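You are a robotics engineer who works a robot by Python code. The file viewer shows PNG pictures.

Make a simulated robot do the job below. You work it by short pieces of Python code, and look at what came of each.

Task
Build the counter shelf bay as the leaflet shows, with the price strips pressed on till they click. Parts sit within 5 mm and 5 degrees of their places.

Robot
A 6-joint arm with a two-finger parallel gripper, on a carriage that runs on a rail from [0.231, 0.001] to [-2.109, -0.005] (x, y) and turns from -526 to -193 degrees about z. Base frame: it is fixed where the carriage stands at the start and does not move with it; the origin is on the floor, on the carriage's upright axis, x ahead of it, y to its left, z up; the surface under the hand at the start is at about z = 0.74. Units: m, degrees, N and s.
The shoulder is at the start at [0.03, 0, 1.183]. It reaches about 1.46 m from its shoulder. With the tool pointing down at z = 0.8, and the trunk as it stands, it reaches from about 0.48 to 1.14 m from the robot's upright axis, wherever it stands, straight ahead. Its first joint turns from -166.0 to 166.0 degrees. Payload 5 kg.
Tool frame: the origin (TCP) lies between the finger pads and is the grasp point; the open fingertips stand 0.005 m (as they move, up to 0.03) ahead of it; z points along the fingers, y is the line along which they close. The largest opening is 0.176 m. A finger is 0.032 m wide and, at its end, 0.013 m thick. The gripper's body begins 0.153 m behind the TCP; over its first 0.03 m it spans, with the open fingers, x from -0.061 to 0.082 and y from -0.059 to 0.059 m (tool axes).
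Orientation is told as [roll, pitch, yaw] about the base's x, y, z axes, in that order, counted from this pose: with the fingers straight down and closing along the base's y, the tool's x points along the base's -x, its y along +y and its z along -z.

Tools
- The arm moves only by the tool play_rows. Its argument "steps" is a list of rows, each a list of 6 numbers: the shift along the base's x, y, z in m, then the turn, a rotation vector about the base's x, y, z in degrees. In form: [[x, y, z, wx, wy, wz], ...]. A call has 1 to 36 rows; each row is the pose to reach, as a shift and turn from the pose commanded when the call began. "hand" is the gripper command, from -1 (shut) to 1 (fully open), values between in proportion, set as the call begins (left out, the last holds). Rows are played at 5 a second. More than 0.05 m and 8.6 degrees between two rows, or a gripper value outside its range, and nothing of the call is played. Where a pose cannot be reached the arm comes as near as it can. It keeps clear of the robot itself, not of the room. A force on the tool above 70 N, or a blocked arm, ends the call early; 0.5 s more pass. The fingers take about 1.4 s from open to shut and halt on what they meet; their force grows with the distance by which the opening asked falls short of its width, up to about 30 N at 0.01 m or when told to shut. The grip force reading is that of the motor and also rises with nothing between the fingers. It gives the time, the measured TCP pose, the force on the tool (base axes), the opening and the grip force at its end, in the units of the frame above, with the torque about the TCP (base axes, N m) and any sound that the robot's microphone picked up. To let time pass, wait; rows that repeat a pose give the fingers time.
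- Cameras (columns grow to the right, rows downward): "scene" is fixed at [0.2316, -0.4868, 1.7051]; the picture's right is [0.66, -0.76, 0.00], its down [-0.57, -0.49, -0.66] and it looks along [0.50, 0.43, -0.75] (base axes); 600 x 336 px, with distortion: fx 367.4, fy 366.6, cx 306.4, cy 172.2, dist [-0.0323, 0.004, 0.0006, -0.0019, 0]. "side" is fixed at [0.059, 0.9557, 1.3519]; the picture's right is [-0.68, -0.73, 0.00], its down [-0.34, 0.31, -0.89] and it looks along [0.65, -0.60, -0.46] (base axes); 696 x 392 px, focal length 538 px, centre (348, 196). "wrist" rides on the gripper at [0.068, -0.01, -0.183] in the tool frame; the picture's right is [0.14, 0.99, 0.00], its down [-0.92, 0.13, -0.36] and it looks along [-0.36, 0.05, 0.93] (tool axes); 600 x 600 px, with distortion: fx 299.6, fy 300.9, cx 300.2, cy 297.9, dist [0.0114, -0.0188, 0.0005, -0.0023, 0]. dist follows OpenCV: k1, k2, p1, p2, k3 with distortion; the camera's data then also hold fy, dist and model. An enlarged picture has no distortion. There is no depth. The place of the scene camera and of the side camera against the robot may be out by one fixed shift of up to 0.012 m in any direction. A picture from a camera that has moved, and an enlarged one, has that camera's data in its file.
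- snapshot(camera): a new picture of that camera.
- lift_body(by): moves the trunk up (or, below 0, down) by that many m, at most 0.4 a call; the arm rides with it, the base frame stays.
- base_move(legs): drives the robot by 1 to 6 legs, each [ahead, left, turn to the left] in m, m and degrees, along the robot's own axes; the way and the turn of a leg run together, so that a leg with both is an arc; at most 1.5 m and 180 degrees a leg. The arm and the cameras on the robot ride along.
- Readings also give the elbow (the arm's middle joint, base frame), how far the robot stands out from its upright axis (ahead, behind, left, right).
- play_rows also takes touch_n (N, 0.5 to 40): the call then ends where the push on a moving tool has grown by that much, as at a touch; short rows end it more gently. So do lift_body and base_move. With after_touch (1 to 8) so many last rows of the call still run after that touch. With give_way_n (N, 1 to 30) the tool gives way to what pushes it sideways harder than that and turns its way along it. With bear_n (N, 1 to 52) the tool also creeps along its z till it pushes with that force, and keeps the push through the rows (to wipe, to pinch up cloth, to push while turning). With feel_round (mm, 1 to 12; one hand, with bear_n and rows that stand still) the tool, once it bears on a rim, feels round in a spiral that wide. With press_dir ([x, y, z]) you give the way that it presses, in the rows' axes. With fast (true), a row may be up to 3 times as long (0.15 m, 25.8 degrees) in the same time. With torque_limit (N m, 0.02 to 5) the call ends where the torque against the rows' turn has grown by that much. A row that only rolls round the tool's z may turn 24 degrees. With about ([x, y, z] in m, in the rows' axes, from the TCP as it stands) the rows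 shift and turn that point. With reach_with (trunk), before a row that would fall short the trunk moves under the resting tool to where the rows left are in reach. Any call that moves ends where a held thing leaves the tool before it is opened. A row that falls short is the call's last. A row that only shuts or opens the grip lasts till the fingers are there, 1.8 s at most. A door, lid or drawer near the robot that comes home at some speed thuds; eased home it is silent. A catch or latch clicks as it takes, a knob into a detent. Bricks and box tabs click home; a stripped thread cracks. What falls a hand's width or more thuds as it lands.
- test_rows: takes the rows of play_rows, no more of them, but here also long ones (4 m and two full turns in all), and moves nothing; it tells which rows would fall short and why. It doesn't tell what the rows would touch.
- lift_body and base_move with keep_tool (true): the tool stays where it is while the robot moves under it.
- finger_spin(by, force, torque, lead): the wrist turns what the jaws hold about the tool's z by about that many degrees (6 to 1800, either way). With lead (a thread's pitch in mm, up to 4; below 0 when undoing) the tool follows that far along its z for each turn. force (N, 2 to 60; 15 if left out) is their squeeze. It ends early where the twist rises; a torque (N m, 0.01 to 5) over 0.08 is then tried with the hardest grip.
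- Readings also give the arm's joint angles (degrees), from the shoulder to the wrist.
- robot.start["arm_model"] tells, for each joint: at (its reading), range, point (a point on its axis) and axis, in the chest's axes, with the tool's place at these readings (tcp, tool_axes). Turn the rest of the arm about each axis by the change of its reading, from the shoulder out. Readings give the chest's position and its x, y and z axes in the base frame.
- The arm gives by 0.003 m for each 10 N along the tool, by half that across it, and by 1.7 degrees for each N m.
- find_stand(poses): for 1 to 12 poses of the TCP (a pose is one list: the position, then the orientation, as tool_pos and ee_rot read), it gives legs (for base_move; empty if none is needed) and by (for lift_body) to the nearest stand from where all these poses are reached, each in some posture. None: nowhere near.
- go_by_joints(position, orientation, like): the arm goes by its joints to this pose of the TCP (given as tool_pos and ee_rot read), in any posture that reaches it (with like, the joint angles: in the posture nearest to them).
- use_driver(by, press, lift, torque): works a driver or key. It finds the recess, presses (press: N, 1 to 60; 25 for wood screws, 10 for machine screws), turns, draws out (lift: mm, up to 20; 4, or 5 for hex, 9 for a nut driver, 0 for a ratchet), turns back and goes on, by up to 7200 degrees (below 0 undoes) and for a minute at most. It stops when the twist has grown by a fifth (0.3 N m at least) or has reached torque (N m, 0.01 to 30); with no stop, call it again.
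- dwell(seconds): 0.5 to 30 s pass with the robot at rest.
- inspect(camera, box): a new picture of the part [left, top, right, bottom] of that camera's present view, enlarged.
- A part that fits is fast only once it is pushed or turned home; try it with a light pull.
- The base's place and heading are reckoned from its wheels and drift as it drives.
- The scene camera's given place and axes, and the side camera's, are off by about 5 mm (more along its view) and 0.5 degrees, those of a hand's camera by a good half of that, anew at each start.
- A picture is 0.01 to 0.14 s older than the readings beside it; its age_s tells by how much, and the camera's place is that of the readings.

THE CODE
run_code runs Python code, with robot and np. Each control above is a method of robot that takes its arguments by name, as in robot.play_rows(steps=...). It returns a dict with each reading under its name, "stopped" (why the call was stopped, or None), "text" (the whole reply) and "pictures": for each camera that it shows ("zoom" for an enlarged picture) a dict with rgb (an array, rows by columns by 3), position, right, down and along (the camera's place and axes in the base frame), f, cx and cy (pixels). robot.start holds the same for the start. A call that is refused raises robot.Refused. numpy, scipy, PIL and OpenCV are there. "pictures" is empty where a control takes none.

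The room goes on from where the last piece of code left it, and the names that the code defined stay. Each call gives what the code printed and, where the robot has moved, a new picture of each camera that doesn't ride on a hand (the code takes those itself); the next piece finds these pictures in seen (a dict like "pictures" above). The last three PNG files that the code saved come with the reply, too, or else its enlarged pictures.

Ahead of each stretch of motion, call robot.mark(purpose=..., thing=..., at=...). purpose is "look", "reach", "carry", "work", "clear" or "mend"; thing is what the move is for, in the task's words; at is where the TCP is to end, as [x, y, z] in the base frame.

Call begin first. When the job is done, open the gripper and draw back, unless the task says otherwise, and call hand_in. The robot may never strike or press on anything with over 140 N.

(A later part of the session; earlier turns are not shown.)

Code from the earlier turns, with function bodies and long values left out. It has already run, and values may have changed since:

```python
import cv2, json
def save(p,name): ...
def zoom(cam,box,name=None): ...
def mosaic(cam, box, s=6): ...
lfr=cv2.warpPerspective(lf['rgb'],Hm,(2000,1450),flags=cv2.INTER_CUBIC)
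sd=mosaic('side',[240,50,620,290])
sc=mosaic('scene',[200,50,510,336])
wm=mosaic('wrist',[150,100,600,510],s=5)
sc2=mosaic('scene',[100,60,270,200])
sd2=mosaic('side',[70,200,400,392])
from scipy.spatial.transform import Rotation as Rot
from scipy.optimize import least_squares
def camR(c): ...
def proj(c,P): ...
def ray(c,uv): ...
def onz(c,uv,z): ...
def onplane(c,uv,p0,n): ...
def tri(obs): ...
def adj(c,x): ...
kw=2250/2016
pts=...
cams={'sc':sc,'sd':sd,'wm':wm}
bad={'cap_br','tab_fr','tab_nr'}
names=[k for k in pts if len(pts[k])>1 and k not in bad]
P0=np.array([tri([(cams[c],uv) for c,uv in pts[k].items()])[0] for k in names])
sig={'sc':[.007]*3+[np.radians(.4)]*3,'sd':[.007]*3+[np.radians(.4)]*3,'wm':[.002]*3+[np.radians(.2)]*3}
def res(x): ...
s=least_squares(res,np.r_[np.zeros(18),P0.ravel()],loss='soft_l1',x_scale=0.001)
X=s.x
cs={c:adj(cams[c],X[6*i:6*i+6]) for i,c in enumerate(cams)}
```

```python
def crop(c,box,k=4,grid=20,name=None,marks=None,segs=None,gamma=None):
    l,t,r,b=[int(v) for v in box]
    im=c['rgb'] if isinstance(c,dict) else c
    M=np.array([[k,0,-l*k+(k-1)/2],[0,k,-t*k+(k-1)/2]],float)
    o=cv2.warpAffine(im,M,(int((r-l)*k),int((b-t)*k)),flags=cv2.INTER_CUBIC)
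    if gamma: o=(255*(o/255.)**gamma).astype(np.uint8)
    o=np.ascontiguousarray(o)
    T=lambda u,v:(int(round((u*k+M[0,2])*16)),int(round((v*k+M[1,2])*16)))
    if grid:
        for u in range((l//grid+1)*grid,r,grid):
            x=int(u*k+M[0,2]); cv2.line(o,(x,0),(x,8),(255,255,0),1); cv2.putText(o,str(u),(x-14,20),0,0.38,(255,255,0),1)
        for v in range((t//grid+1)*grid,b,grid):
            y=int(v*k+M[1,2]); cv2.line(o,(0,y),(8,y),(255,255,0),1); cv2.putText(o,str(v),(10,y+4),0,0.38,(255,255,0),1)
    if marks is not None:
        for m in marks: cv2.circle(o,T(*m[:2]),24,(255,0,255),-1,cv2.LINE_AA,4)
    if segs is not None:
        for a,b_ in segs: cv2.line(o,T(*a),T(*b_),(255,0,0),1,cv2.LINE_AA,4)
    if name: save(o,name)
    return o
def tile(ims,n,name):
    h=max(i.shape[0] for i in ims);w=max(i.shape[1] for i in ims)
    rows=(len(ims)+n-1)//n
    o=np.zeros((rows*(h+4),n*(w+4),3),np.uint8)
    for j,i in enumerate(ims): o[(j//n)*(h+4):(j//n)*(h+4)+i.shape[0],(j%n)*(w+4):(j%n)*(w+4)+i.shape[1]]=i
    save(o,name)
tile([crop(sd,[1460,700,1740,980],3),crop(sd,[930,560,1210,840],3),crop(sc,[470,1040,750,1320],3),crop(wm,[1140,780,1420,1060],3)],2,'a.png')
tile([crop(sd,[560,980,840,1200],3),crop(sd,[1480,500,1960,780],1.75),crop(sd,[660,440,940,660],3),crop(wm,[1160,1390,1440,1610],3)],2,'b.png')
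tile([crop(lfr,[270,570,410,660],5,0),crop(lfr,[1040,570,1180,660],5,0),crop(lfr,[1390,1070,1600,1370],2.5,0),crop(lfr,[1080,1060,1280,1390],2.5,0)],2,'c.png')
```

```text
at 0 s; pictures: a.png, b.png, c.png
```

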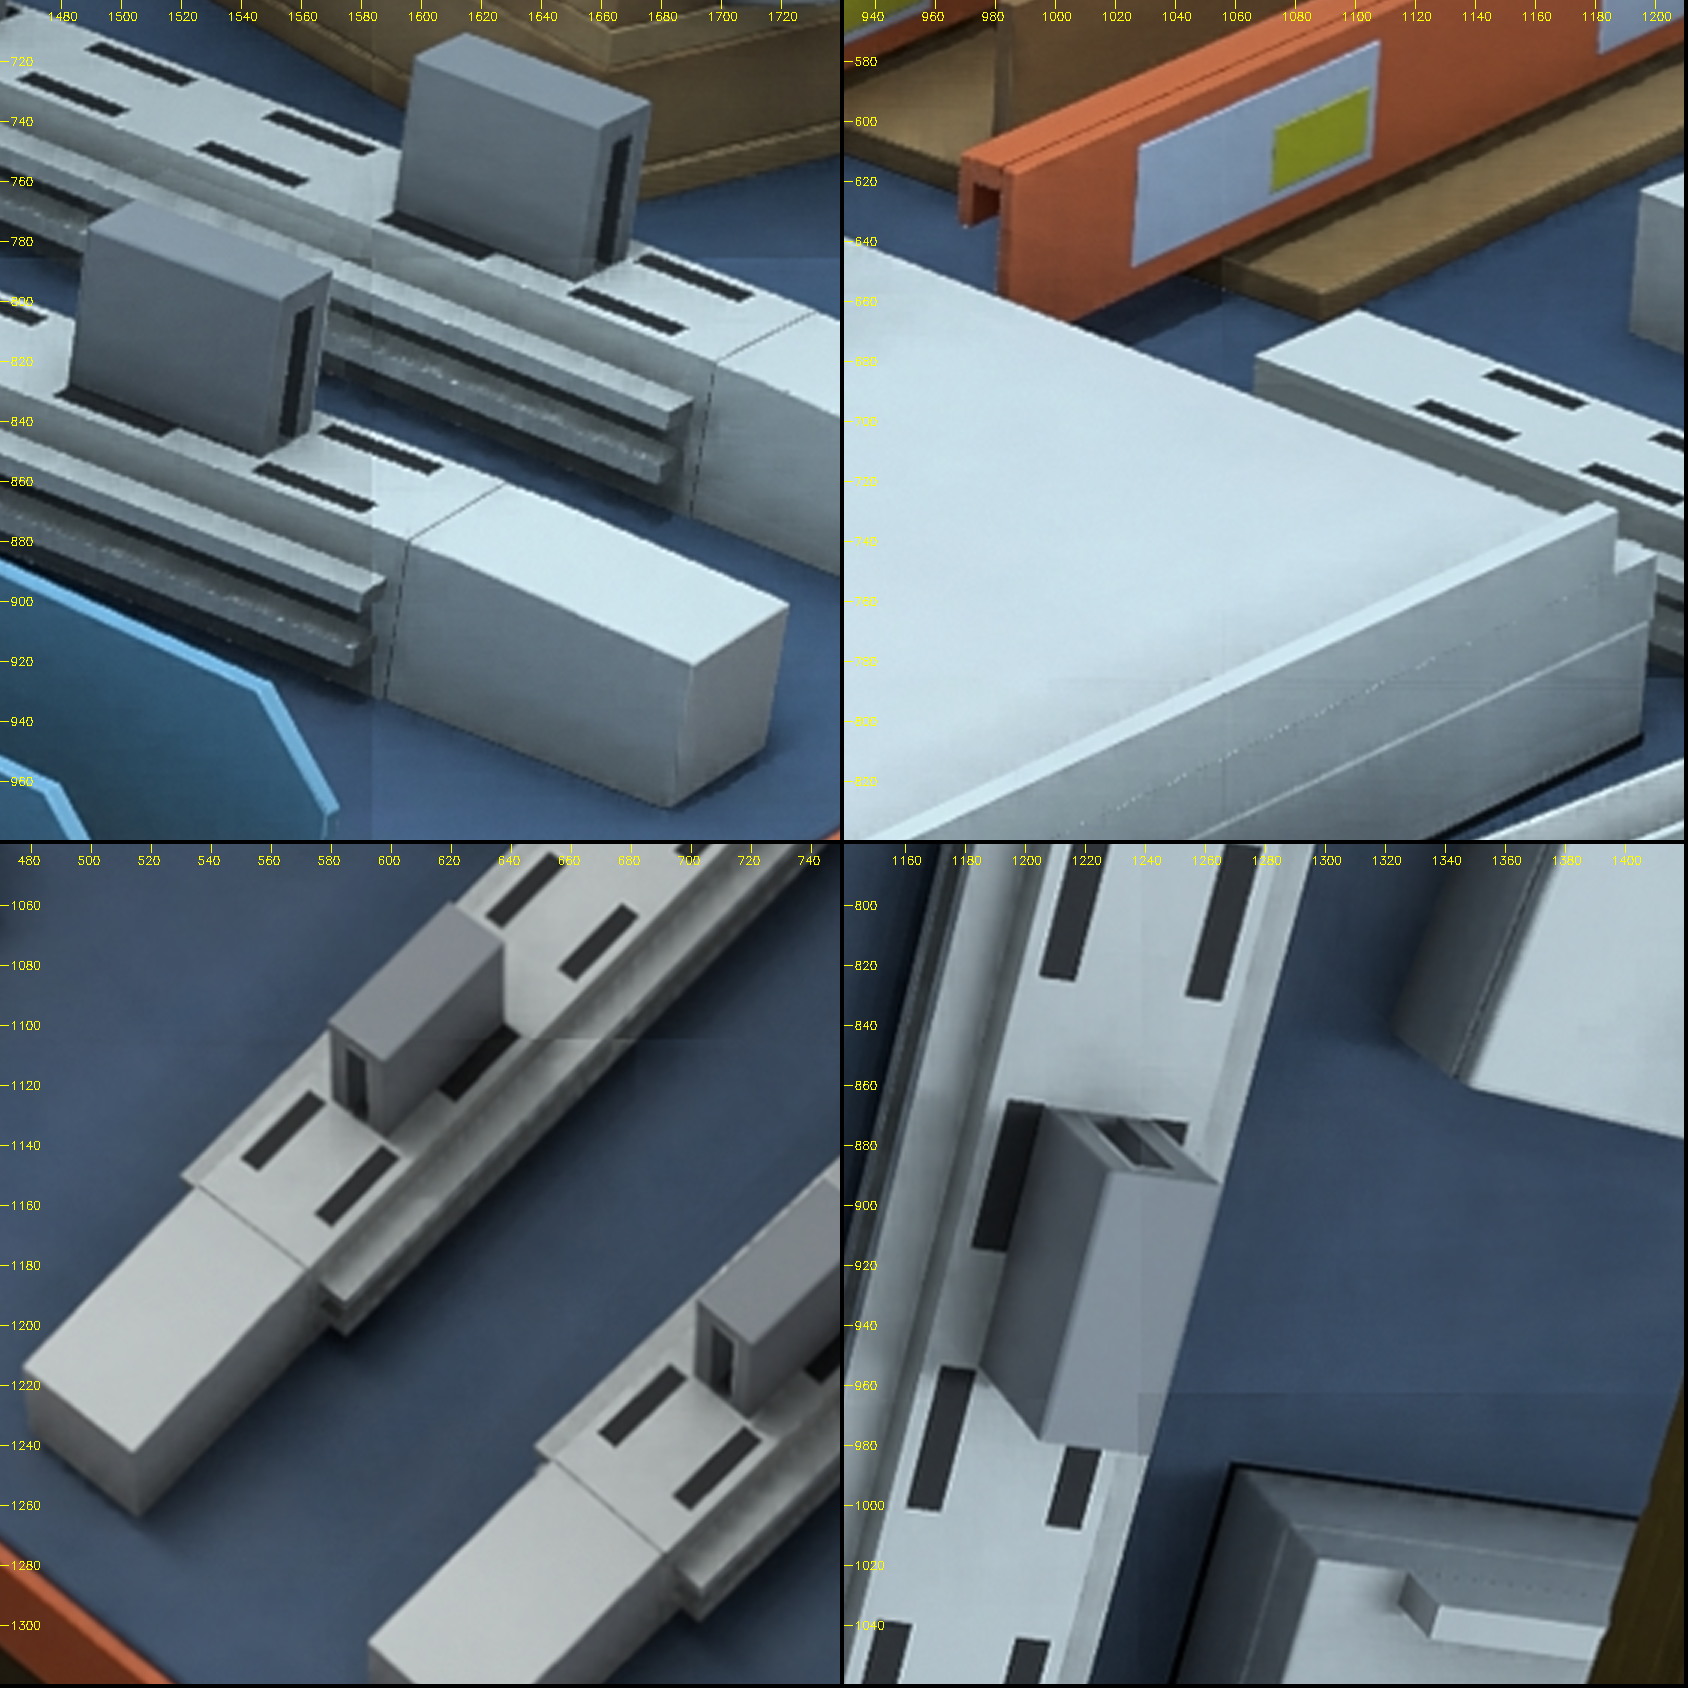

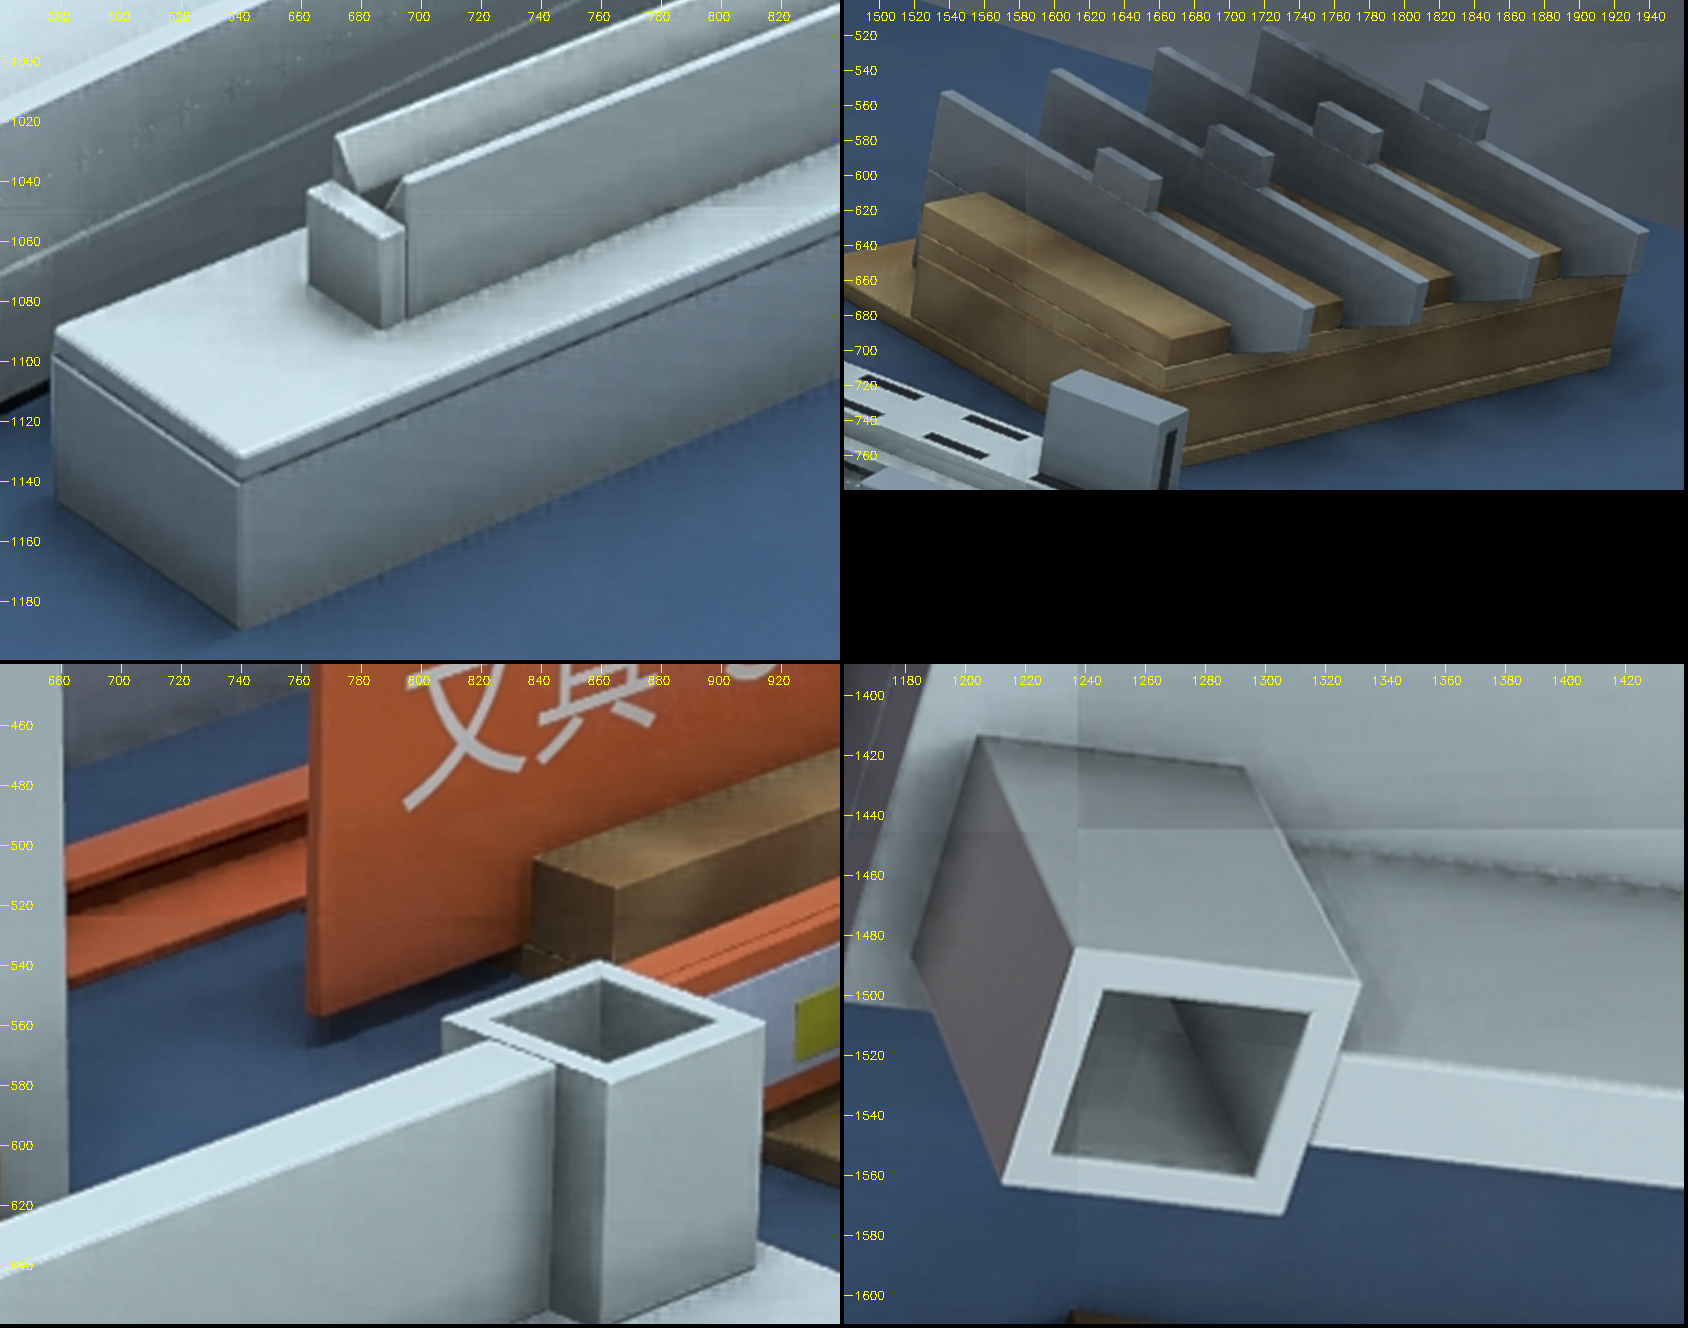

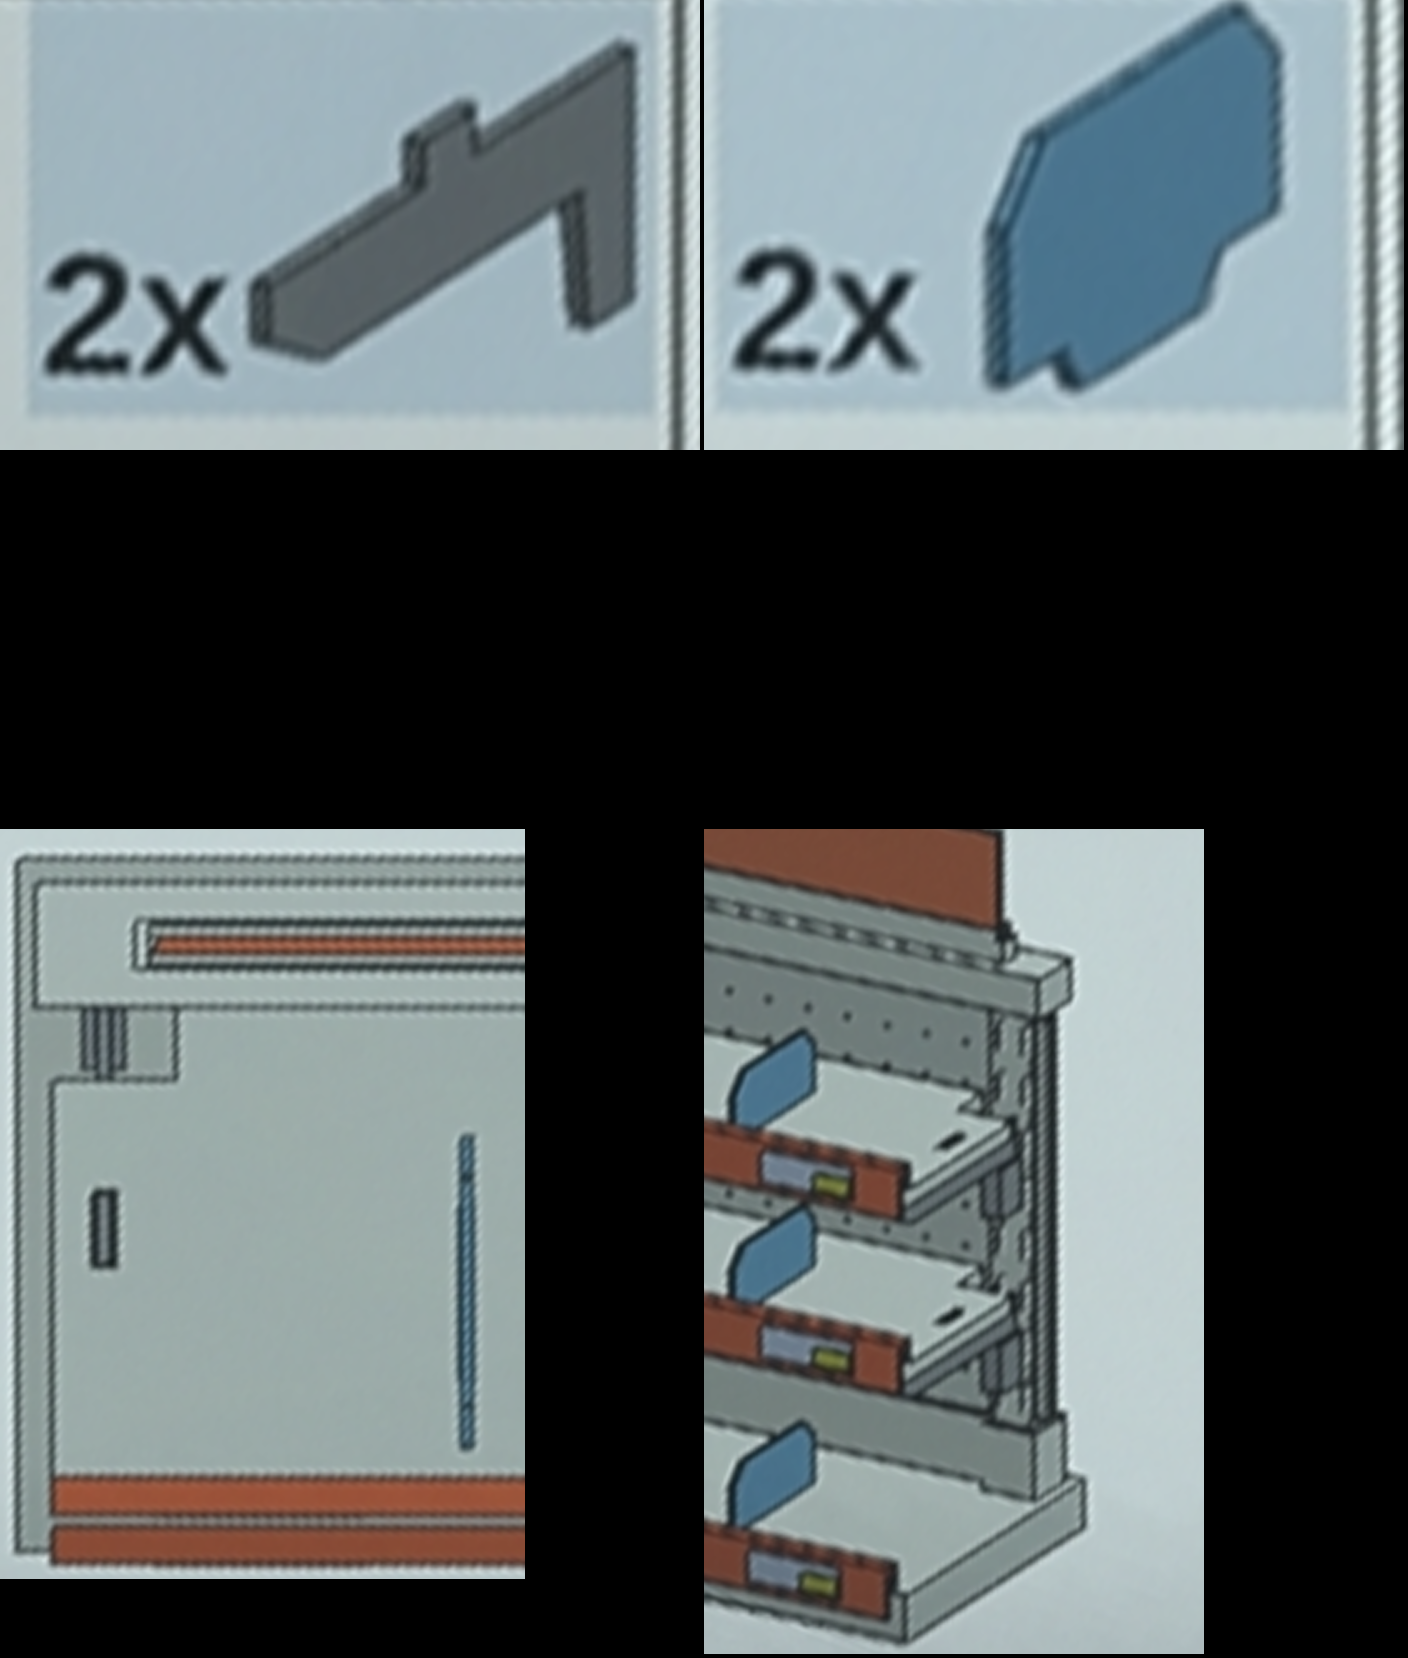

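```python
from scipy.ndimage import map_coordinates
class Mesh:
    def __init__(s,V=None,E=None,F=None):
        s.V=np.zeros((0,3)) if V is None else np.array(V,float); s.E=E or []; s.F=F or []
    def __add__(s,o):
        n=len(s.V); return Mesh(np.vstack([s.V,o.V]),s.E+[(a+n,b+n) for a,b in o.E],s.F+[[i+n for i in f] for f in o.F])
    def T(s,T): return Mesh(s.V@T[:3,:3].T+T[:3,3],s.E,s.F)
    def noE(s): return Mesh(s.V,[],s.F)
def _p3(p,ax,a):
    return {0:[a,p[0],p[1]],1:[p[0],a,p[1]],2:[p[0],p[1],a]}[ax]
def loft(A,B):
    n=len(A)
    E=[(i,(i+1)%n) for i in range(n)]+[(n+i,n+(i+1)%n) for i in range(n)]+[(i,n+i) for i in range(n)]
    F=[list(range(n)),list(range(n,2*n))]+[[i,(i+1)%n,n+(i+1)%n,n+i] for i in range(n)]
    return Mesh(list(A)+list(B),E,F)
def ext(poly,ax,a,b): return loft([_p3(p,ax,a) for p in poly],[_p3(p,ax,b) for p in poly])
def box(x0,x1,y0,y1,z0,z1): return ext([(x0,y0),(x1,y0),(x1,y1),(x0,y1)],2,z0,z1)
def rect(ax,a,u0,u1,v0,v1):
    return Mesh([_p3(p,ax,a) for p in [(u0,v0),(u1,v0),(u1,v1),(u0,v1)]],[(0,1),(1,2),(2,3),(3,0)],[])
def Tm(p=(0,0,0),R=None):
    T=np.eye(4);T[:3,3]=p
    if R is not None: T[:3,:3]=R
    return T
def RV(*v): return Rot.from_rotvec(np.radians(v if len(v)==3 else v[0])).as_matrix()
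def Rz(a): return RV(0,0,a)
def Ry(a): return RV(0,a,0)
def Rx(a): return RV(a,0,0)
inv=np.linalg.inv
def rv(R): return np.degrees(Rot.from_matrix(R[:3,:3]).as_rotvec())
def ap(T,p): return np.asarray(p,float)@T[:3,:3].T+T[:3,3]
def visible(P,C,mesh,eps=0.0008):
    D=C-P; L=np.linalg.norm(D,axis=1); D=D/L[:,None]; vis=np.ones(len(P),bool)
    for f in mesh.F:
        Q=mesh.V[f]; n=np.cross(Q-Q[0],np.roll(Q,-1,0)-Q[0]).sum(0); nn=np.linalg.norm(n)
        if nn<1e-12: continue
        n/=nn; den=D@n; den[np.abs(den)<1e-9]=1e-9
        t=((Q[0]-P)@n)/den; m=vis&(t>eps)&(t<L)
        if not m.any(): continue
        X=P[m]+D[m]*t[m,None]; k=[i for i in range(3) if i!=np.argmax(np.abs(n))]
        x,y=X[:,k[0]],X[:,k[1]]; ins=np.zeros(len(x),bool)
        for a,b in zip(Q[:,k],np.roll(Q[:,k],-1,0)):
            if a[1]==b[1]: continue
            ins^=((a[1]>y)!=(b[1]>y))&(x<(b[0]-a[0])*(y-a[1])/(b[1]-a[1])+a[0])
        idx=np.where(m)[0]; vis[idx[ins]]=False
    return vis
def samples(mesh,c,occ=None,step=6,margin=3,maxn=40):
    I=[];J=[];Tt=[]
    dep=(mesh.V-c['position'])@camR(c)[2]
    uv=proj(c,mesh.V)
    for a,b in mesh.E:
        if dep[a]<0.02 or dep[b]<0.02: continue
        L=np.linalg.norm(uv[a]-uv[b])
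        if L<2*margin+1: continue
        n=int(min(maxn,max(1,(L-2*margin)/step)))
        t=(margin+(np.arange(n)+.5)/n*(L-2*margin))/L
        I+=[a]*n;J+=[b]*n;Tt+=list(t)
    I,J,Tt=np.array(I,int),np.array(J,int),np.array(Tt)
    if len(I)==0: return I,J,Tt
    P=mesh.V[I]*(1-Tt[:,None])+mesh.V[J]*Tt[:,None]
    u=proj(c,P);H,W=c['rgb'].shape[:2]
    ok=(u[:,0]>4)&(u[:,0]<W-5)&(u[:,1]>4)&(u[:,1]<H-5)
    I,J,Tt,P=I[ok],J[ok],Tt[ok],P[ok]
    v=visible(P,np.array(c['position']),mesh if occ is None else mesh+occ)
    return I[v],J[v],Tt[v]
def search(c,u,tn,r,thr=3.0):
    if 'fl' not in c: c['fl']=cv2.GaussianBlur(c['rgb'].astype(np.float32),(0,0),0.7)
    im=c['fl']; n=np.stack([-tn[:,1],tn[:,0]],1)
    s=np.arange(-r-1,r+1.01,0.5); prof=0
    for o in(-2,-1,0,1,2):
        X=u[:,None,:]+s[None,:,None]*n[:,None,:]+o*tn[:,None,:]
        prof=prof+cv2.remap(im,X[...,0].astype(np.float32),X[...,1].astype(np.float32),cv2.INTER_LINEAR,borderMode=cv2.BORDER_REPLICATE)/5
    g=np.sqrt(((prof[:,2:]-prof[:,:-2])**2).mean(2)); ss=s[1:-1]
    pk=np.zeros_like(g,bool); pk[:,1:-1]=(g[:,1:-1]>=g[:,:-2])&(g[:,1:-1]>g[:,2:])&(g[:,1:-1]>thr)
    sco=np.where(pk,np.minimum(g,15)**0.5*np.exp(-0.5*(ss/(0.7*r))**2),0)
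    k=np.clip(sco.argmax(1),1,len(ss)-2); a=np.arange(len(u)); ok=sco[a,k]>0
    g0,g1,g2=g[a,k-1],g[a,k],g[a,k+1]; d=0.5*(g0-g2)/np.minimum(g0-2*g1+g2,-1e-6)*0.5
    return u+(ss[k]+np.clip(d,-.5,.5))[:,None]*n,n,ok,g1
def fit(fun,x0,sig,views,occ=None,radii=(8,5,3,2,2),verbose=True,camfun=None,thr=3.0,step=6):
    # fun(x)->mesh or list of meshes per view
    x=np.array(x0,float);x0=x.copy();sig=np.array(sig,float)
    def get(x):
        m=fun(x); m=m if isinstance(m,list) else [m]*len(views)
        return m,(views if camfun is None else camfun(x))
    for r in radii:
        ms,vs=get(x); obs=[]
        for k,(m,c) in enumerate(zip(ms,vs)):
            o=occ[k] if isinstance(occ,list) else occ
            I,J,t=samples(m,c,o,step=step)
            if len(I)==0: obs.append(None); continue
            P=m.V[I]*(1-t[:,None])+m.V[J]*t[:,None]; u=proj(c,P)
            tn=proj(c,m.V[J])-proj(c,m.V[I]); tn/=np.linalg.norm(tn,axis=1)[:,None]
            q,n,ok,g=search(views[k],u,tn,r,thr)
            obs.append((I[ok],J[ok],t[ok],q[ok],n[ok],np.minimum(g[ok],12)/12,len(I)))
        def rs(z,split=False):
            ms,vs=get(x0+z*sig); out=[]
            for m,c,o in zip(ms,vs,obs):
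                if o is None or len(o[0])==0: out.append(np.zeros(0)); continue
                I,J,t,q,n,w,_=o
                out.append(((proj(c,m.V[I]*(1-t[:,None])+m.V[J]*t[:,None])-q)*n).sum(1))
            return out if split else np.concatenate(out)
        W=np.concatenate([o[5] for o in obs if o is not None])
        z=(x-x0)/sig; sc_=max(0.6,r/3)
        for it in range(3):
            r0=rs(z); Jm=np.stack([(rs(z+1e-3*e)-r0)/1e-3 for e in np.eye(len(z))],1)
            dz=np.zeros(len(z))
            for _ in range(6):
                rr=r0+Jm@dz; w=W/(1+(rr/sc_)**2)/4
                A=Jm.T@(Jm*w[:,None])+np.eye(len(z)); dz=-np.linalg.solve(A,Jm.T@(w*r0)+z)
            z=z+dz
        x=x0+z*sig
    fit.sd=np.sqrt(np.diag(inv(A)))*sig
    if verbose: print(' fit:',[(f"{(np.abs(a)<1).sum()}/{o[6] if o else 0}",round(float(np.median(np.abs(a))),2) if len(a) else None) for a,o in zip(rs(z,True),obs)])
    return x
def show(c,mesh,occ=None,k=None,pad=25,size=800,bx=None,gamma=None):
    I,J,t=samples(mesh,c,occ,step=4,margin=0,maxn=400)
    u=proj(c,mesh.V[I]*(1-t[:,None])+mesh.V[J]*t[:,None])
    if bx is None:
        if len(u)==0: return np.zeros((10,10,3),np.uint8)
        bx=[*(u.min(0)-pad),*(u.max(0)+pad)]
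    bx=[int(v) for v in bx]
    k=k or size/max(bx[2]-bx[0],bx[3]-bx[1])
    o=crop(c,bx,k,grid=0,gamma=gamma)
    for p in u: cv2.circle(o,(int(((p[0]-bx[0])*k+(k-1)/2)*16),int(((p[1]-bx[1])*k+(k-1)/2)*16)),12,(255,0,255),-1,cv2.LINE_AA,4)
    return o
S0,D0,W0=cs['sc'],cs['sd'],cs['wm']
S0b=adj(sc2,X[0:6]); D0b=adj(sd2,X[6:12])
def t3(n,*o):
    P,e=tri(list(zip(o[::2],o[1::2]))); print(n,P,np.round(e,1)); return P
w=lambda u,v:(u*kw,v*kw)
t3('slotL back',S0,(510,587),D0,(607,852));t3('slotL front',S0,(453,630),D0,(692,894))
t3('slotR back',S0,(661,682),D0,(818,762));t3('slotR front',S0,(605,729),D0,(904,799))
t3('lip R top front',S0,(713,880),D0,(1187,730))
t3('base bottom fl',S0,(245,610),D0,(527,1130))
t3('pocket1 A near-left top',S0,(580,1098),D0,(1553,800));t3('nr',S0,(598,1112),D0,(1570,790));t3('fl',S0,(619,1059),D0,(1489,776))
t3('pocket2 A near-left top',S0,(715,966),D0,(1335,718));t3('fl',S0,(752,930),D0,(1276,697))
t3('seam',S0,(538,1154),D0,(1596,880))
t3('flange A near left',S0,(530,1150),D0,(1581,895)); t3('flange far B',W0,w(846,1018),D0,(1231,657))
t3('br1 back top',S0,(1086,1134),D0,(1537,553),W0,w(547,822));t3('br1 front top',S0,(848,1280),D0,(1745,676),W0,w(726,439))
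t3('br4 back top',S0,(1240,1314),D0,(1722,516),W0,w(246,684));t3('br4 front top',S0,(993,1476),D0,(1936,633),W0,w(405,272))
t3('br1 tab back',S0,(986,1186),D0,(1627,585));t3('br1 tab front',S0,(952,1207),D0,(1657,602))
t3('div1(left) top back',S0,(189,763),D0,(1023,1032));t3('top front',S0,(88,829),D0,(1167,1110));t3('front shoulder',S0,(75,856),D0,(1188,1158));t3('front bottom',S0,(84,888),D0,(1184,1228));t3('back shoulder',S0,(211,766),D0,(995,1048))
t3('div6 top back',S0,(429,977),D0,(1404,864),W0,w(1535,541));t3('top front',S0,(324,1052),D0,(1551,927),W0,w(1636,320));t3('front sh',S0,(311,1082),D0,(1571,970),W0,w(1626,279))
print('shelves')
t3('far shelf back-right',S0b,(885,336),D0b,(1061,141));t3('notch r',S0b,(850,357),D0b,(1102,174));t3('right back',S0b,(885,382),D0b,(1191,141));t3('lip r top',S0b,(731,464),D0b,(1385,260));t3('front r bottom',S0b,(734,487),D0b,(1387,309))
t3('back-left',S0b,(632,154),D0b,(241,440));t3('left back',S0b,(569,151),D0b,(149,533));t3('lip l top',S0b,(416,212),D0b,(282,718))
t3('hole r',S0b,(817,402),D0b,(1221,203));t3('hole l',S0b,(528,185),D0b,(248,582));t3('slot r back',S0b,(727,324),D0b,(937,301));t3('slot r front',S0b,(665,358),D0b,(1012,367))
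t3('near shelf back-right',S0b,(613,513),D0b,(1456,408));t3('right back',S0b,(610,568),D0b,(1606,404));t3('lip r top',S0b,(433,673),D0b,(1883,559));t3('back-left',S0b,(348,311),D0b,(591,837));t3('left back',S0b,(279,308),D0b,(507,967))
t3('wood r',S0b,(636,472),D0b,(1312,423));t3('wood l',S0b,(431,311),D0b,(618,738))
print('panel',onplane(D0,(676,107),[1.1028,0.0394,0.9661],np.array([1,-0.0465,0])),onplane(D0,(145,800),[1.1028,0.0394,0.9661],np.array([1,-0.0465,0])))
```

```text
slotL back [0.903  0.1888 0.7695] [0.3 0.3]
slotL front [0.8538 0.1894 0.7702] [0.5 0.5]
slotR back [0.9028 0.069  0.7696] [0.1 0.1]
slotR front [0.8536 0.0692 0.7703] [0.2 0.2]
lip R top front [ 0.8038 -0.0508  0.78  ] [0.3 0.3]
base bottom fl [0.8021 0.3196 0.7421] [0.1 0.1]
pocket1 A near-left top [ 0.653  -0.0903  0.7885] [0.5 0.5]
nr [ 0.6528 -0.1023  0.7888] [0.4 0.4]
fl [ 0.6824 -0.0901  0.7886] [0.3 0.3]
pocket2 A near-left top [ 0.7574 -0.0902  0.7883] [0.3 0.3]
fl [ 0.7877 -0.0902  0.7878] [0.3 0.3]
seam [ 0.6267 -0.0855  0.7645] [0.5 0.5]
flange A near left [ 0.6281 -0.0787  0.7595] [0.2 0.2]
flange far B [ 0.8686 -0.167   0.7573] [0.3 0.3]
br1 back top [ 0.7915 -0.2901  0.7968] [0.1 0.4 0.4]
br1 front top [ 0.6602 -0.2483  0.7907] [0.3 0.4 0.1]
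br4 back top [ 0.7578 -0.3934  0.7969] [0.3 0.3 0.4]
br4 front top [ 0.6268 -0.351   0.7909] [0.2 0.5 0.3]
br1 tab back [ 0.7341 -0.2715  0.8036] [0.3 0.3]
br1 tab front [ 0.7153 -0.2657  0.8029] [0.3 0.3]
div1(left) top back [0.6694 0.2101 0.7963] [1. 1.]
top front [0.6028 0.2154 0.7975] [1. 1.]
front shoulder [0.5916 0.2165 0.7844] [0.8 0.8]
front bottom [0.5909 0.2162 0.7572] [0.8 0.8]
back shoulder [0.682  0.209  0.7838] [0.7 0.7]
div6 top back [0.6537 0.0109 0.7957] [0.9 0.8 0.9]
top front [0.5871 0.0168 0.7976] [1.8 1.6 1.7]
front sh [0.5757 0.0172 0.7845] [1.1 0.9 0.8]
shelves
far shelf back-right [0.9426 0.4292 0.7627] [0.2 0.2]
notch r [0.9132 0.4314 0.7626] [0. 0.]
right back [0.9104 0.3951 0.763 ] [0.4 0.4]
lip r top [0.7887 0.4027 0.7727] [0.4 0.4]
front r bottom [0.7876 0.4035 0.7538] [0.1 0.1]
back-left [0.9638 0.7174 0.7625] [0.3 0.3]
left back [0.9368 0.7558 0.7619] [0.3 0.3]
lip l top [0.8139 0.7641 0.7734] [0.7 0.7]
hole r [0.8677 0.4131 0.7639] [0.6 0.6]
hole l [0.8915 0.7439 0.7632] [0.1 0.1]
slot r back [0.8824 0.518  0.7632] [0.2 0.2]
slot r front [0.8323 0.5214 0.7639] [0.5 0.5]
near shelf back-right [0.7175 0.432  0.7642] [0.8 0.8]
right back [0.6866 0.3963 0.7643] [0.7 0.7]
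lip r top [0.5644 0.3984 0.7738] [0.4 0.4]
back-left [0.7251 0.7207 0.7637] [1. 1.]
left back [0.6963 0.7579 0.7641] [1.3 1.3]
wood r [0.7556 0.4607 0.753 ] [1.3 1.3]
wood l [0.768  0.6925 0.7527] [0.4 0.4]
panel [ 1.0994 -0.0347  0.9903] [1.1133 0.2647 0.7419]
at 0 s; pictures: none, as the robot has not moved
```

```python
class Par:
    def __init__(s): s.n=[];s.v=[];s.s=[]
    def add(s,**k):
        for a,(v,sg) in k.items(): s.n.append(a);s.v.append(v);s.s.append(sg)
        return s
    def d(s,x=None): return dict(zip(s.n,s.v if x is None else x))
    def fit(s,fun,views,camfun=None,**k):
        x=fit(lambda x:fun(s.d(x)),s.v,s.s,views,camfun=None if camfun is None else (lambda x:camfun(s.d(x))),**k); s.v=list(x); s.sd=dict(zip(s.n,fit.sd)); return s.d()
def pd(d): print({k:round(float(v),4) for k,v in d.items()})
def base_mesh(d):
    m=box(d['b_x0'],d['b_x1'],-d['b_w'],d['b_w'],-d['b_h'],0)
    for s_ in(-1,1):
        y=s_*d['b_sy'];o=d['b_so'];i=d['b_si']
        m=m+box(-o,o,y-o,y+o,0,d['b_sh'])+rect(2,d['b_sh'],-i,i,y-i,y+i)
        m=m+rect(2,0,d['b_sl0'],d['b_sl1'],s_*d['b_sly']-d['b_slw'],s_*d['b_sly']+d['b_slw'])
    m=m+box(-d['b_wt'],d['b_wt'],-d['b_sy']+d['b_so'],d['b_sy']-d['b_so'],0,d['b_sh'])
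    m=m+box(d['b_x0'],d['b_x0']+d['b_lt'],-d['b_lw'],d['b_lw'],0,d['b_lh'])
    return m
e=0.002
pb=Par().add(bx=(0.9792,e),by=(0.1292,e),bz=(0.7695,e),byaw=(0,1),b_x0=(-.176,e),b_x1=(.024,e),b_w=(.19,e),b_h=(.028,e),b_sy=(.165,e),b_so=(.017,e),b_si=(.0125,e),b_sh=(.04,e),b_sl0=(-.126,e),b_sl1=(-.076,e),b_sly=(.06,e),b_slw=(.002,e),b_wt=(.007,e),b_lt=(.005,e),b_lw=(.18,e),b_lh=(.01,e))
fb=lambda d:base_mesh(d).T(Tm([d['bx'],d['by'],d['bz']],Rz(d['byaw'])))
db=pb.fit(fb,[S0,D0,W0],radii=(5,4,3,2,2));pd(db)
def post_mesh(d):
    h=d['p_h'];f=d['p_f'];L=d['p_L'];zs=d['p_zs']
    sq=lambda a,z:[[-a,-a,z],[a,-a,z],[a,a,z],[-a,a,z]]
    m=loft(sq(f,0),sq(h,zs))+box(-h,h,-h,h,zs,L)
    for s_ in(-1,1):
        for t_ in(-1,1):
            m=m+box(*sorted([t_*d['p_c0'],t_*d['p_c1']]),*sorted([s_*h,s_*d['p_fw']]),d['p_fz0'],d['p_fz1'])
    for z in(d['p_k1'],d['p_k2']):
        m=m+box(-d['p_kd'],-h,-d['p_kw'],d['p_kw'],z-d['p_kh'],z)
    return m
pp=Par().add(Ax=(.5847,e),Ay=(-.097,e),Az=(.7515,e),Ayaw=(0.3,1),Bx=(.584,e),By=(-.1707,e),Bz=(.7515,e),Byaw=(-2.9,1),p_h=(.012,e),p_f=(.0115,e),p_L=(.311,e),p_zs=(.042,e),p_c0=(.003,.001),p_c1=(.0065,.001),p_fw=(.018,e),p_fz0=(.044,e),p_fz1=(.286,e),p_k1=(.098,e),p_k2=(.203,e),p_kh=(.03,e),p_kd=(.037,e),p_kw=(.006,e))
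Tpost=lambda d,n:Tm([d[n+'x'],d[n+'y'],d[n+'z']],Rz(d[n+'yaw'])@Ry(90))
fp=lambda d:post_mesh(d).T(Tpost(d,'A'))+post_mesh(d).T(Tpost(d,'B'))
dp=pp.fit(fp,[S0,D0,W0],occ=fb(db),radii=(5,4,3,2,2));pd(dp)
tile([show(c,fb(db),size=900) for c in(S0,D0)]+[show(c,fp(dp),fb(db),size=900) for c in(S0,D0)],2,'a.png')
save(show(W0,fp(dp)+fb(db),size=1500,bx=[800,200,1700,1650]),'b.png')
```

```text
fit: [('558/645', 0.44), ('624/762', 0.45), ('402/819', 0.28)]
{'bx': 0.9791, 'by': 0.1295, 'bz': 0.7697, 'byaw': -0.0044, 'b_x0': -0.1755, 'b_x1': 0.0244, 'b_w': 0.1906, 'b_h': 0.028, 'b_sy': 0.1653, 'b_so': 0.0172, 'b_si': 0.0122, 'b_sh': 0.0396, 'b_sl0': -0.1258, 'b_sl1': -0.076, 'b_sly': 0.0601, 'b_slw': 0.0017, 'b_wt': 0.007, 'b_lt': 0.0041, 'b_lw': 0.1797, 'b_lh': 0.0099}
 fit: [('516/938', 0.84), ('682/1009', 0.65), ('973/1172', 0.23)]
{'Ax': 0.5847, 'Ay': -0.0971, 'Az': 0.7523, 'Ayaw': 0.3088, 'Bx': 0.5842, 'By': -0.1707, 'Bz': 0.7521, 'Byaw': -2.9675, 'p_h': 0.012, 'p_f': 0.0115, 'p_L': 0.3104, 'p_zs': 0.042, 'p_c0': 0.0027, 'p_c1': 0.0055, 'p_fw': 0.0181, 'p_fz0': 0.0439, 'p_fz1': 0.2845, 'p_k1': 0.098, 'p_k2': 0.2034, 'p_kh': 0.0301, 'p_kd': 0.0361, 'p_kw': 0.0059}
at 0 s; pictures: a.png, b.png
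```

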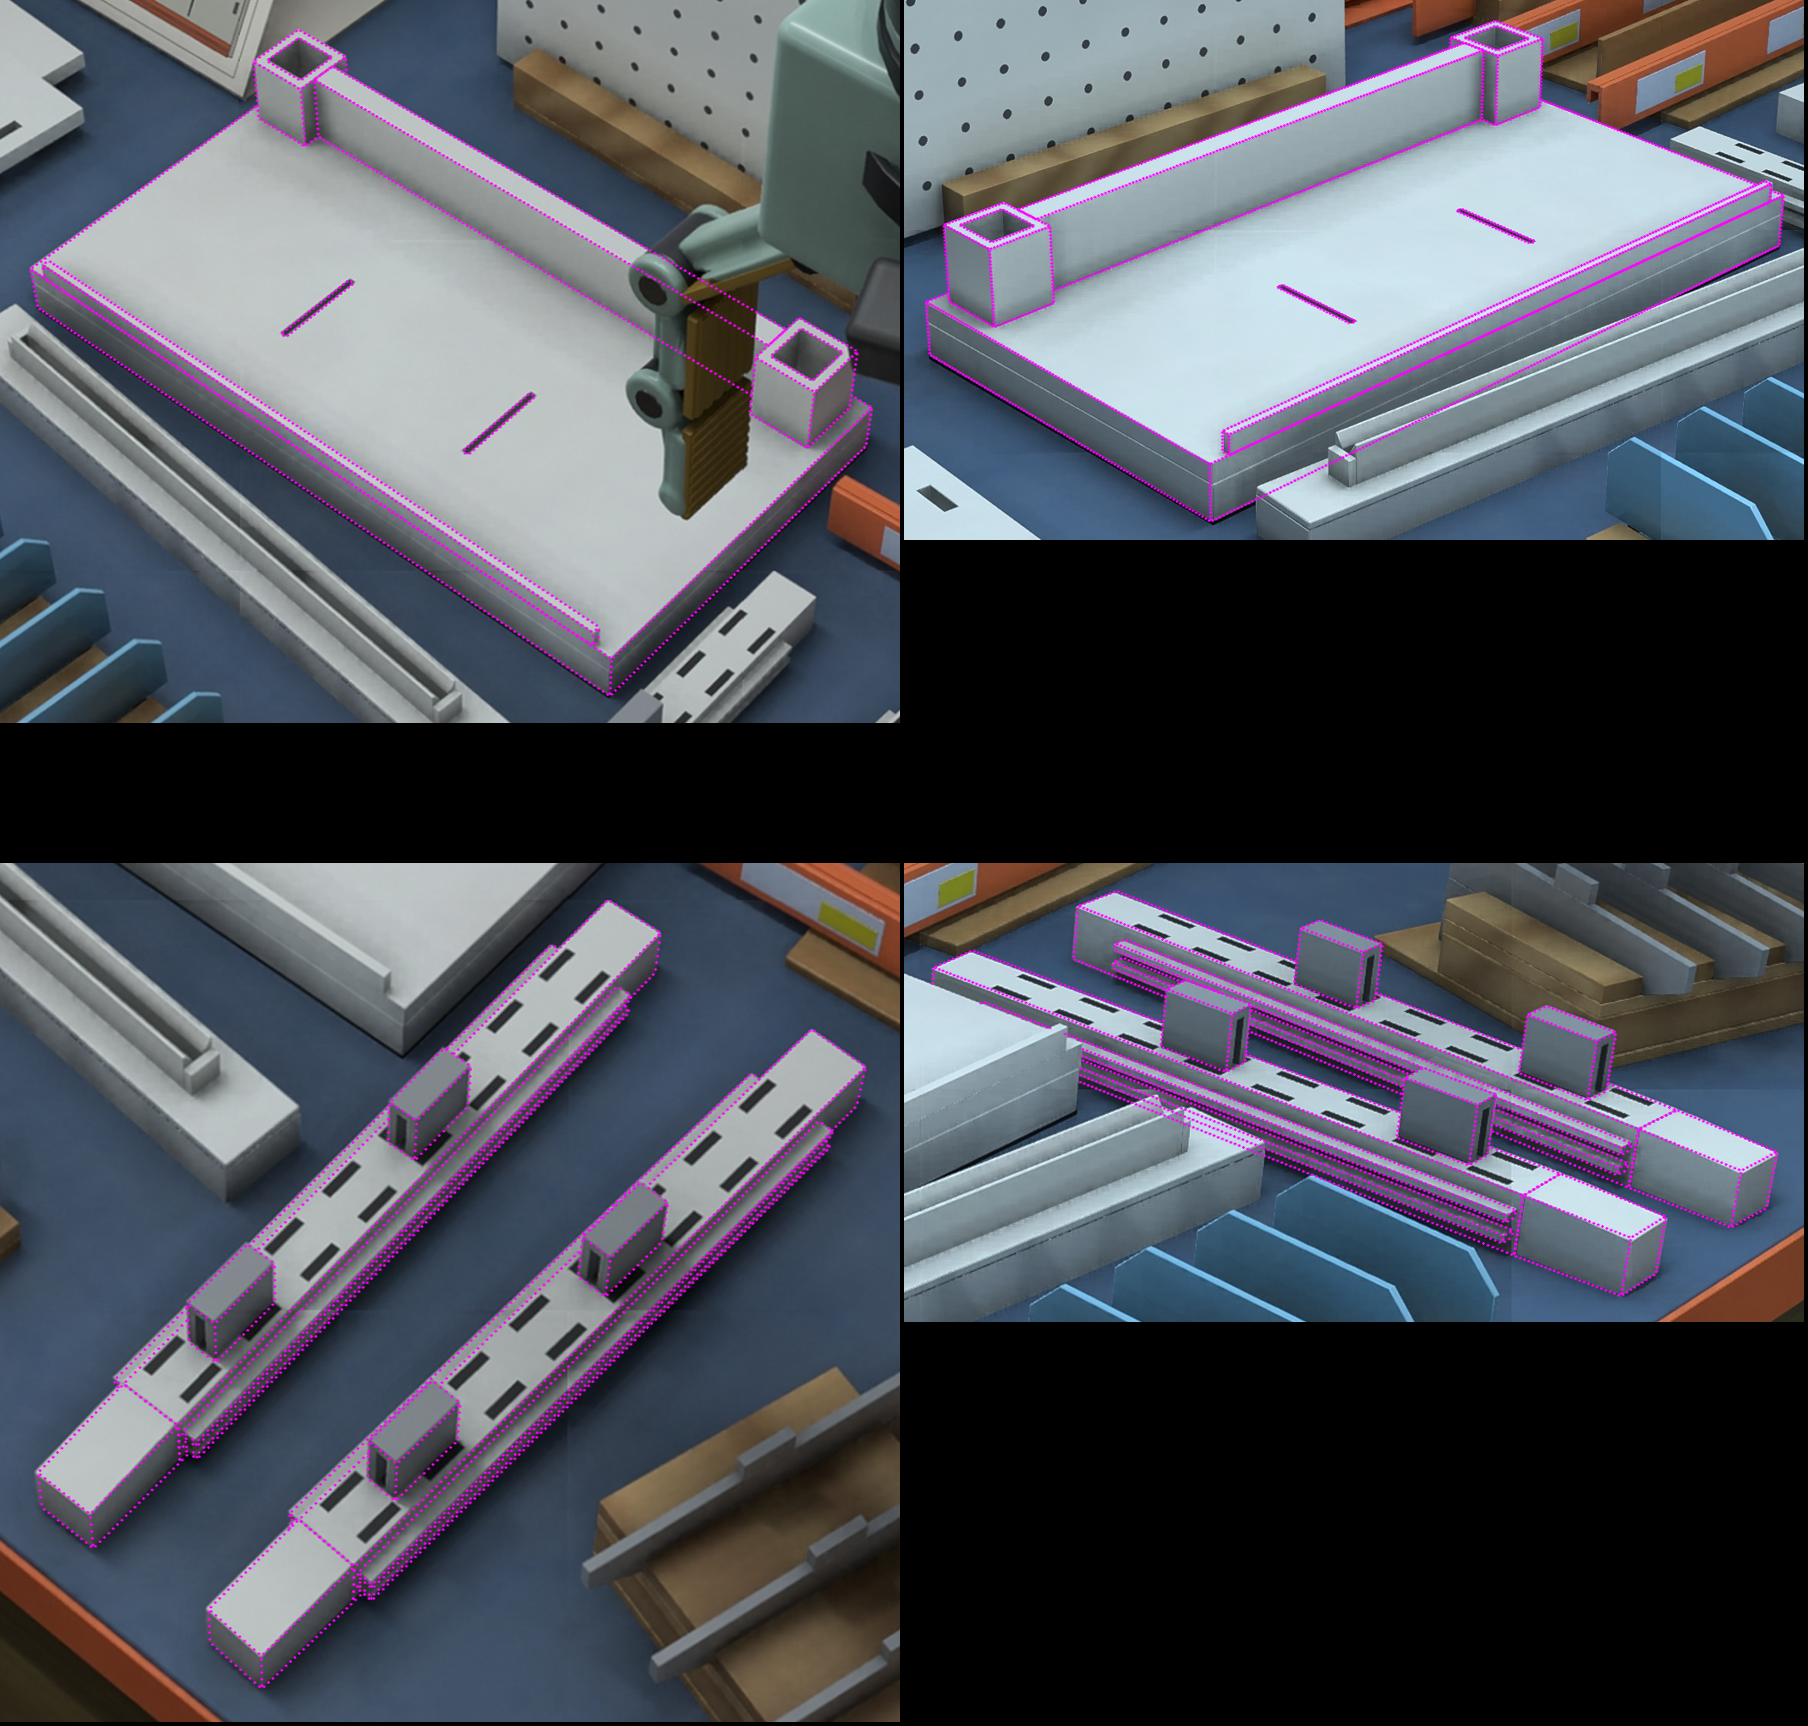

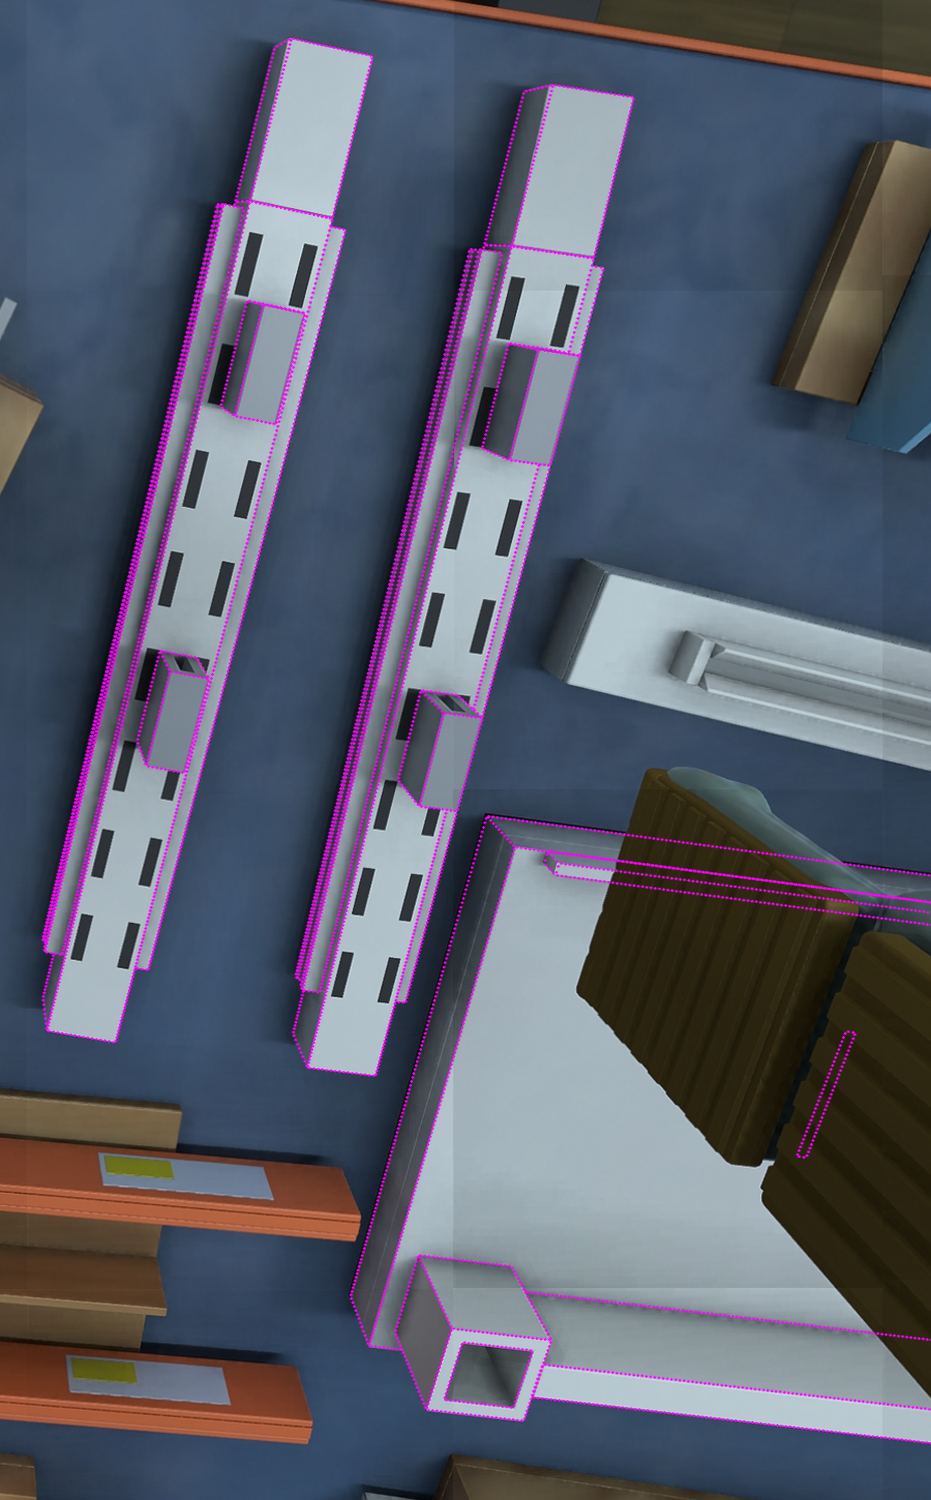

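```python
_post0=post_mesh
def post_mesh(d):
    m=_post0(d)
    for k in range(8):
        z=d['p_d0']+k*d['p_dp']
        for s_ in(-1,1): m=m+rect(0,-d['p_h'],s_*d['p_dy']-d['p_dw'],s_*d['p_dy']+d['p_dw'],z,z+d['p_dl'])
    return m
print([ (inv(Tpost(dp,'A'))@np.r_[onz(W0,w(*u),0.7643),1])[:3] for u in [(1160,420),(1172,421),(1147,473),(1207,427),(1011,1003),(1003,1042)]])
def cap_mesh(d):
    m=box(-d['c_a'],d['c_a'],-d['c_l'],d['c_l'],0,d['c_h'])
    for s_ in(-1,1):
        m=m+ext([(s_*d['c_r'],d['c_h']),(s_*d['c_r'],d['c_rh']),(s_*(d['c_r']-.001),d['c_rh']),(s_*d['c_g'],d['c_gh']),(s_*d['c_g'],d['c_h'])],1,-d['c_rl'],d['c_rl'])
        m=m+box(-d['c_r'],d['c_r'],*sorted([s_*d['c_rl'],s_*(d['c_rl']+d['c_et'])]),d['c_h'],d['c_eh'])
    return m
Tcap=lambda d:Tm([d['cx'],d['cy'],d['cz']],Rz(d['cyaw']))
c0=np.array([0.7497,0.1292,0.740]); Tc=Tm(c0,Rz(-5.3))
for n,o in dict(rail_top_front_left=(D0,(696,1039),S0,(224,638)),rail_top_right_front=(D0,(1294,803),S0,(578,934))).items():
    print(n,ap(inv(Tc),t3(n,*o)))
print([ap(inv(Tc),onplane(D0,u,ap(Tc,[-.007,0,0]),Tc[:3,0])) for u in[(695,1040),(695,1085),(688,1058),(688,1089)]])
print([ap(inv(Tc),onplane(D0,u,ap(Tc,[0,.152,0]),Tc[:3,1])) for u in[(695,1040),(695,1085),(672,1026),(679,1044),(688,1050)]])
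```

```text
[array([-0.012 , -0.0096,  0.0504]), array([-0.012 , -0.0056,  0.0502]), array([-0.012 , -0.0095,  0.0673]), array([-0.012 ,  0.0064,  0.0505]), array([-0.012 , -0.0108,  0.2655]), array([-0.012 , -0.0101,  0.2824])]
rail_top_front_left [0.7563 0.2794 0.7822] [1.3 1.3]
rail_top_front_left [-0.0073  0.1502  0.0422]
rail_top_right_front [ 0.728  -0.022   0.7836] [1.1 1.1]
rail_top_right_front [-0.0077 -0.1525  0.0436]
[array([-0.007 ,  0.1515,  0.0432]), array([-0.007 ,  0.1514,  0.0248]), array([-0.007 ,  0.1546,  0.037 ]), array([-0.007 ,  0.1545,  0.0244])]
[array([-0.0076,  0.152 ,  0.0437]), array([-0.0078,  0.152 ,  0.0254]), array([0.0053, 0.152 , 0.0433]), array([0.0013, 0.152 , 0.0379]), array([-0.0037,  0.152 ,  0.0378])]
at 0 s; pictures: none, as the robot has not moved
```

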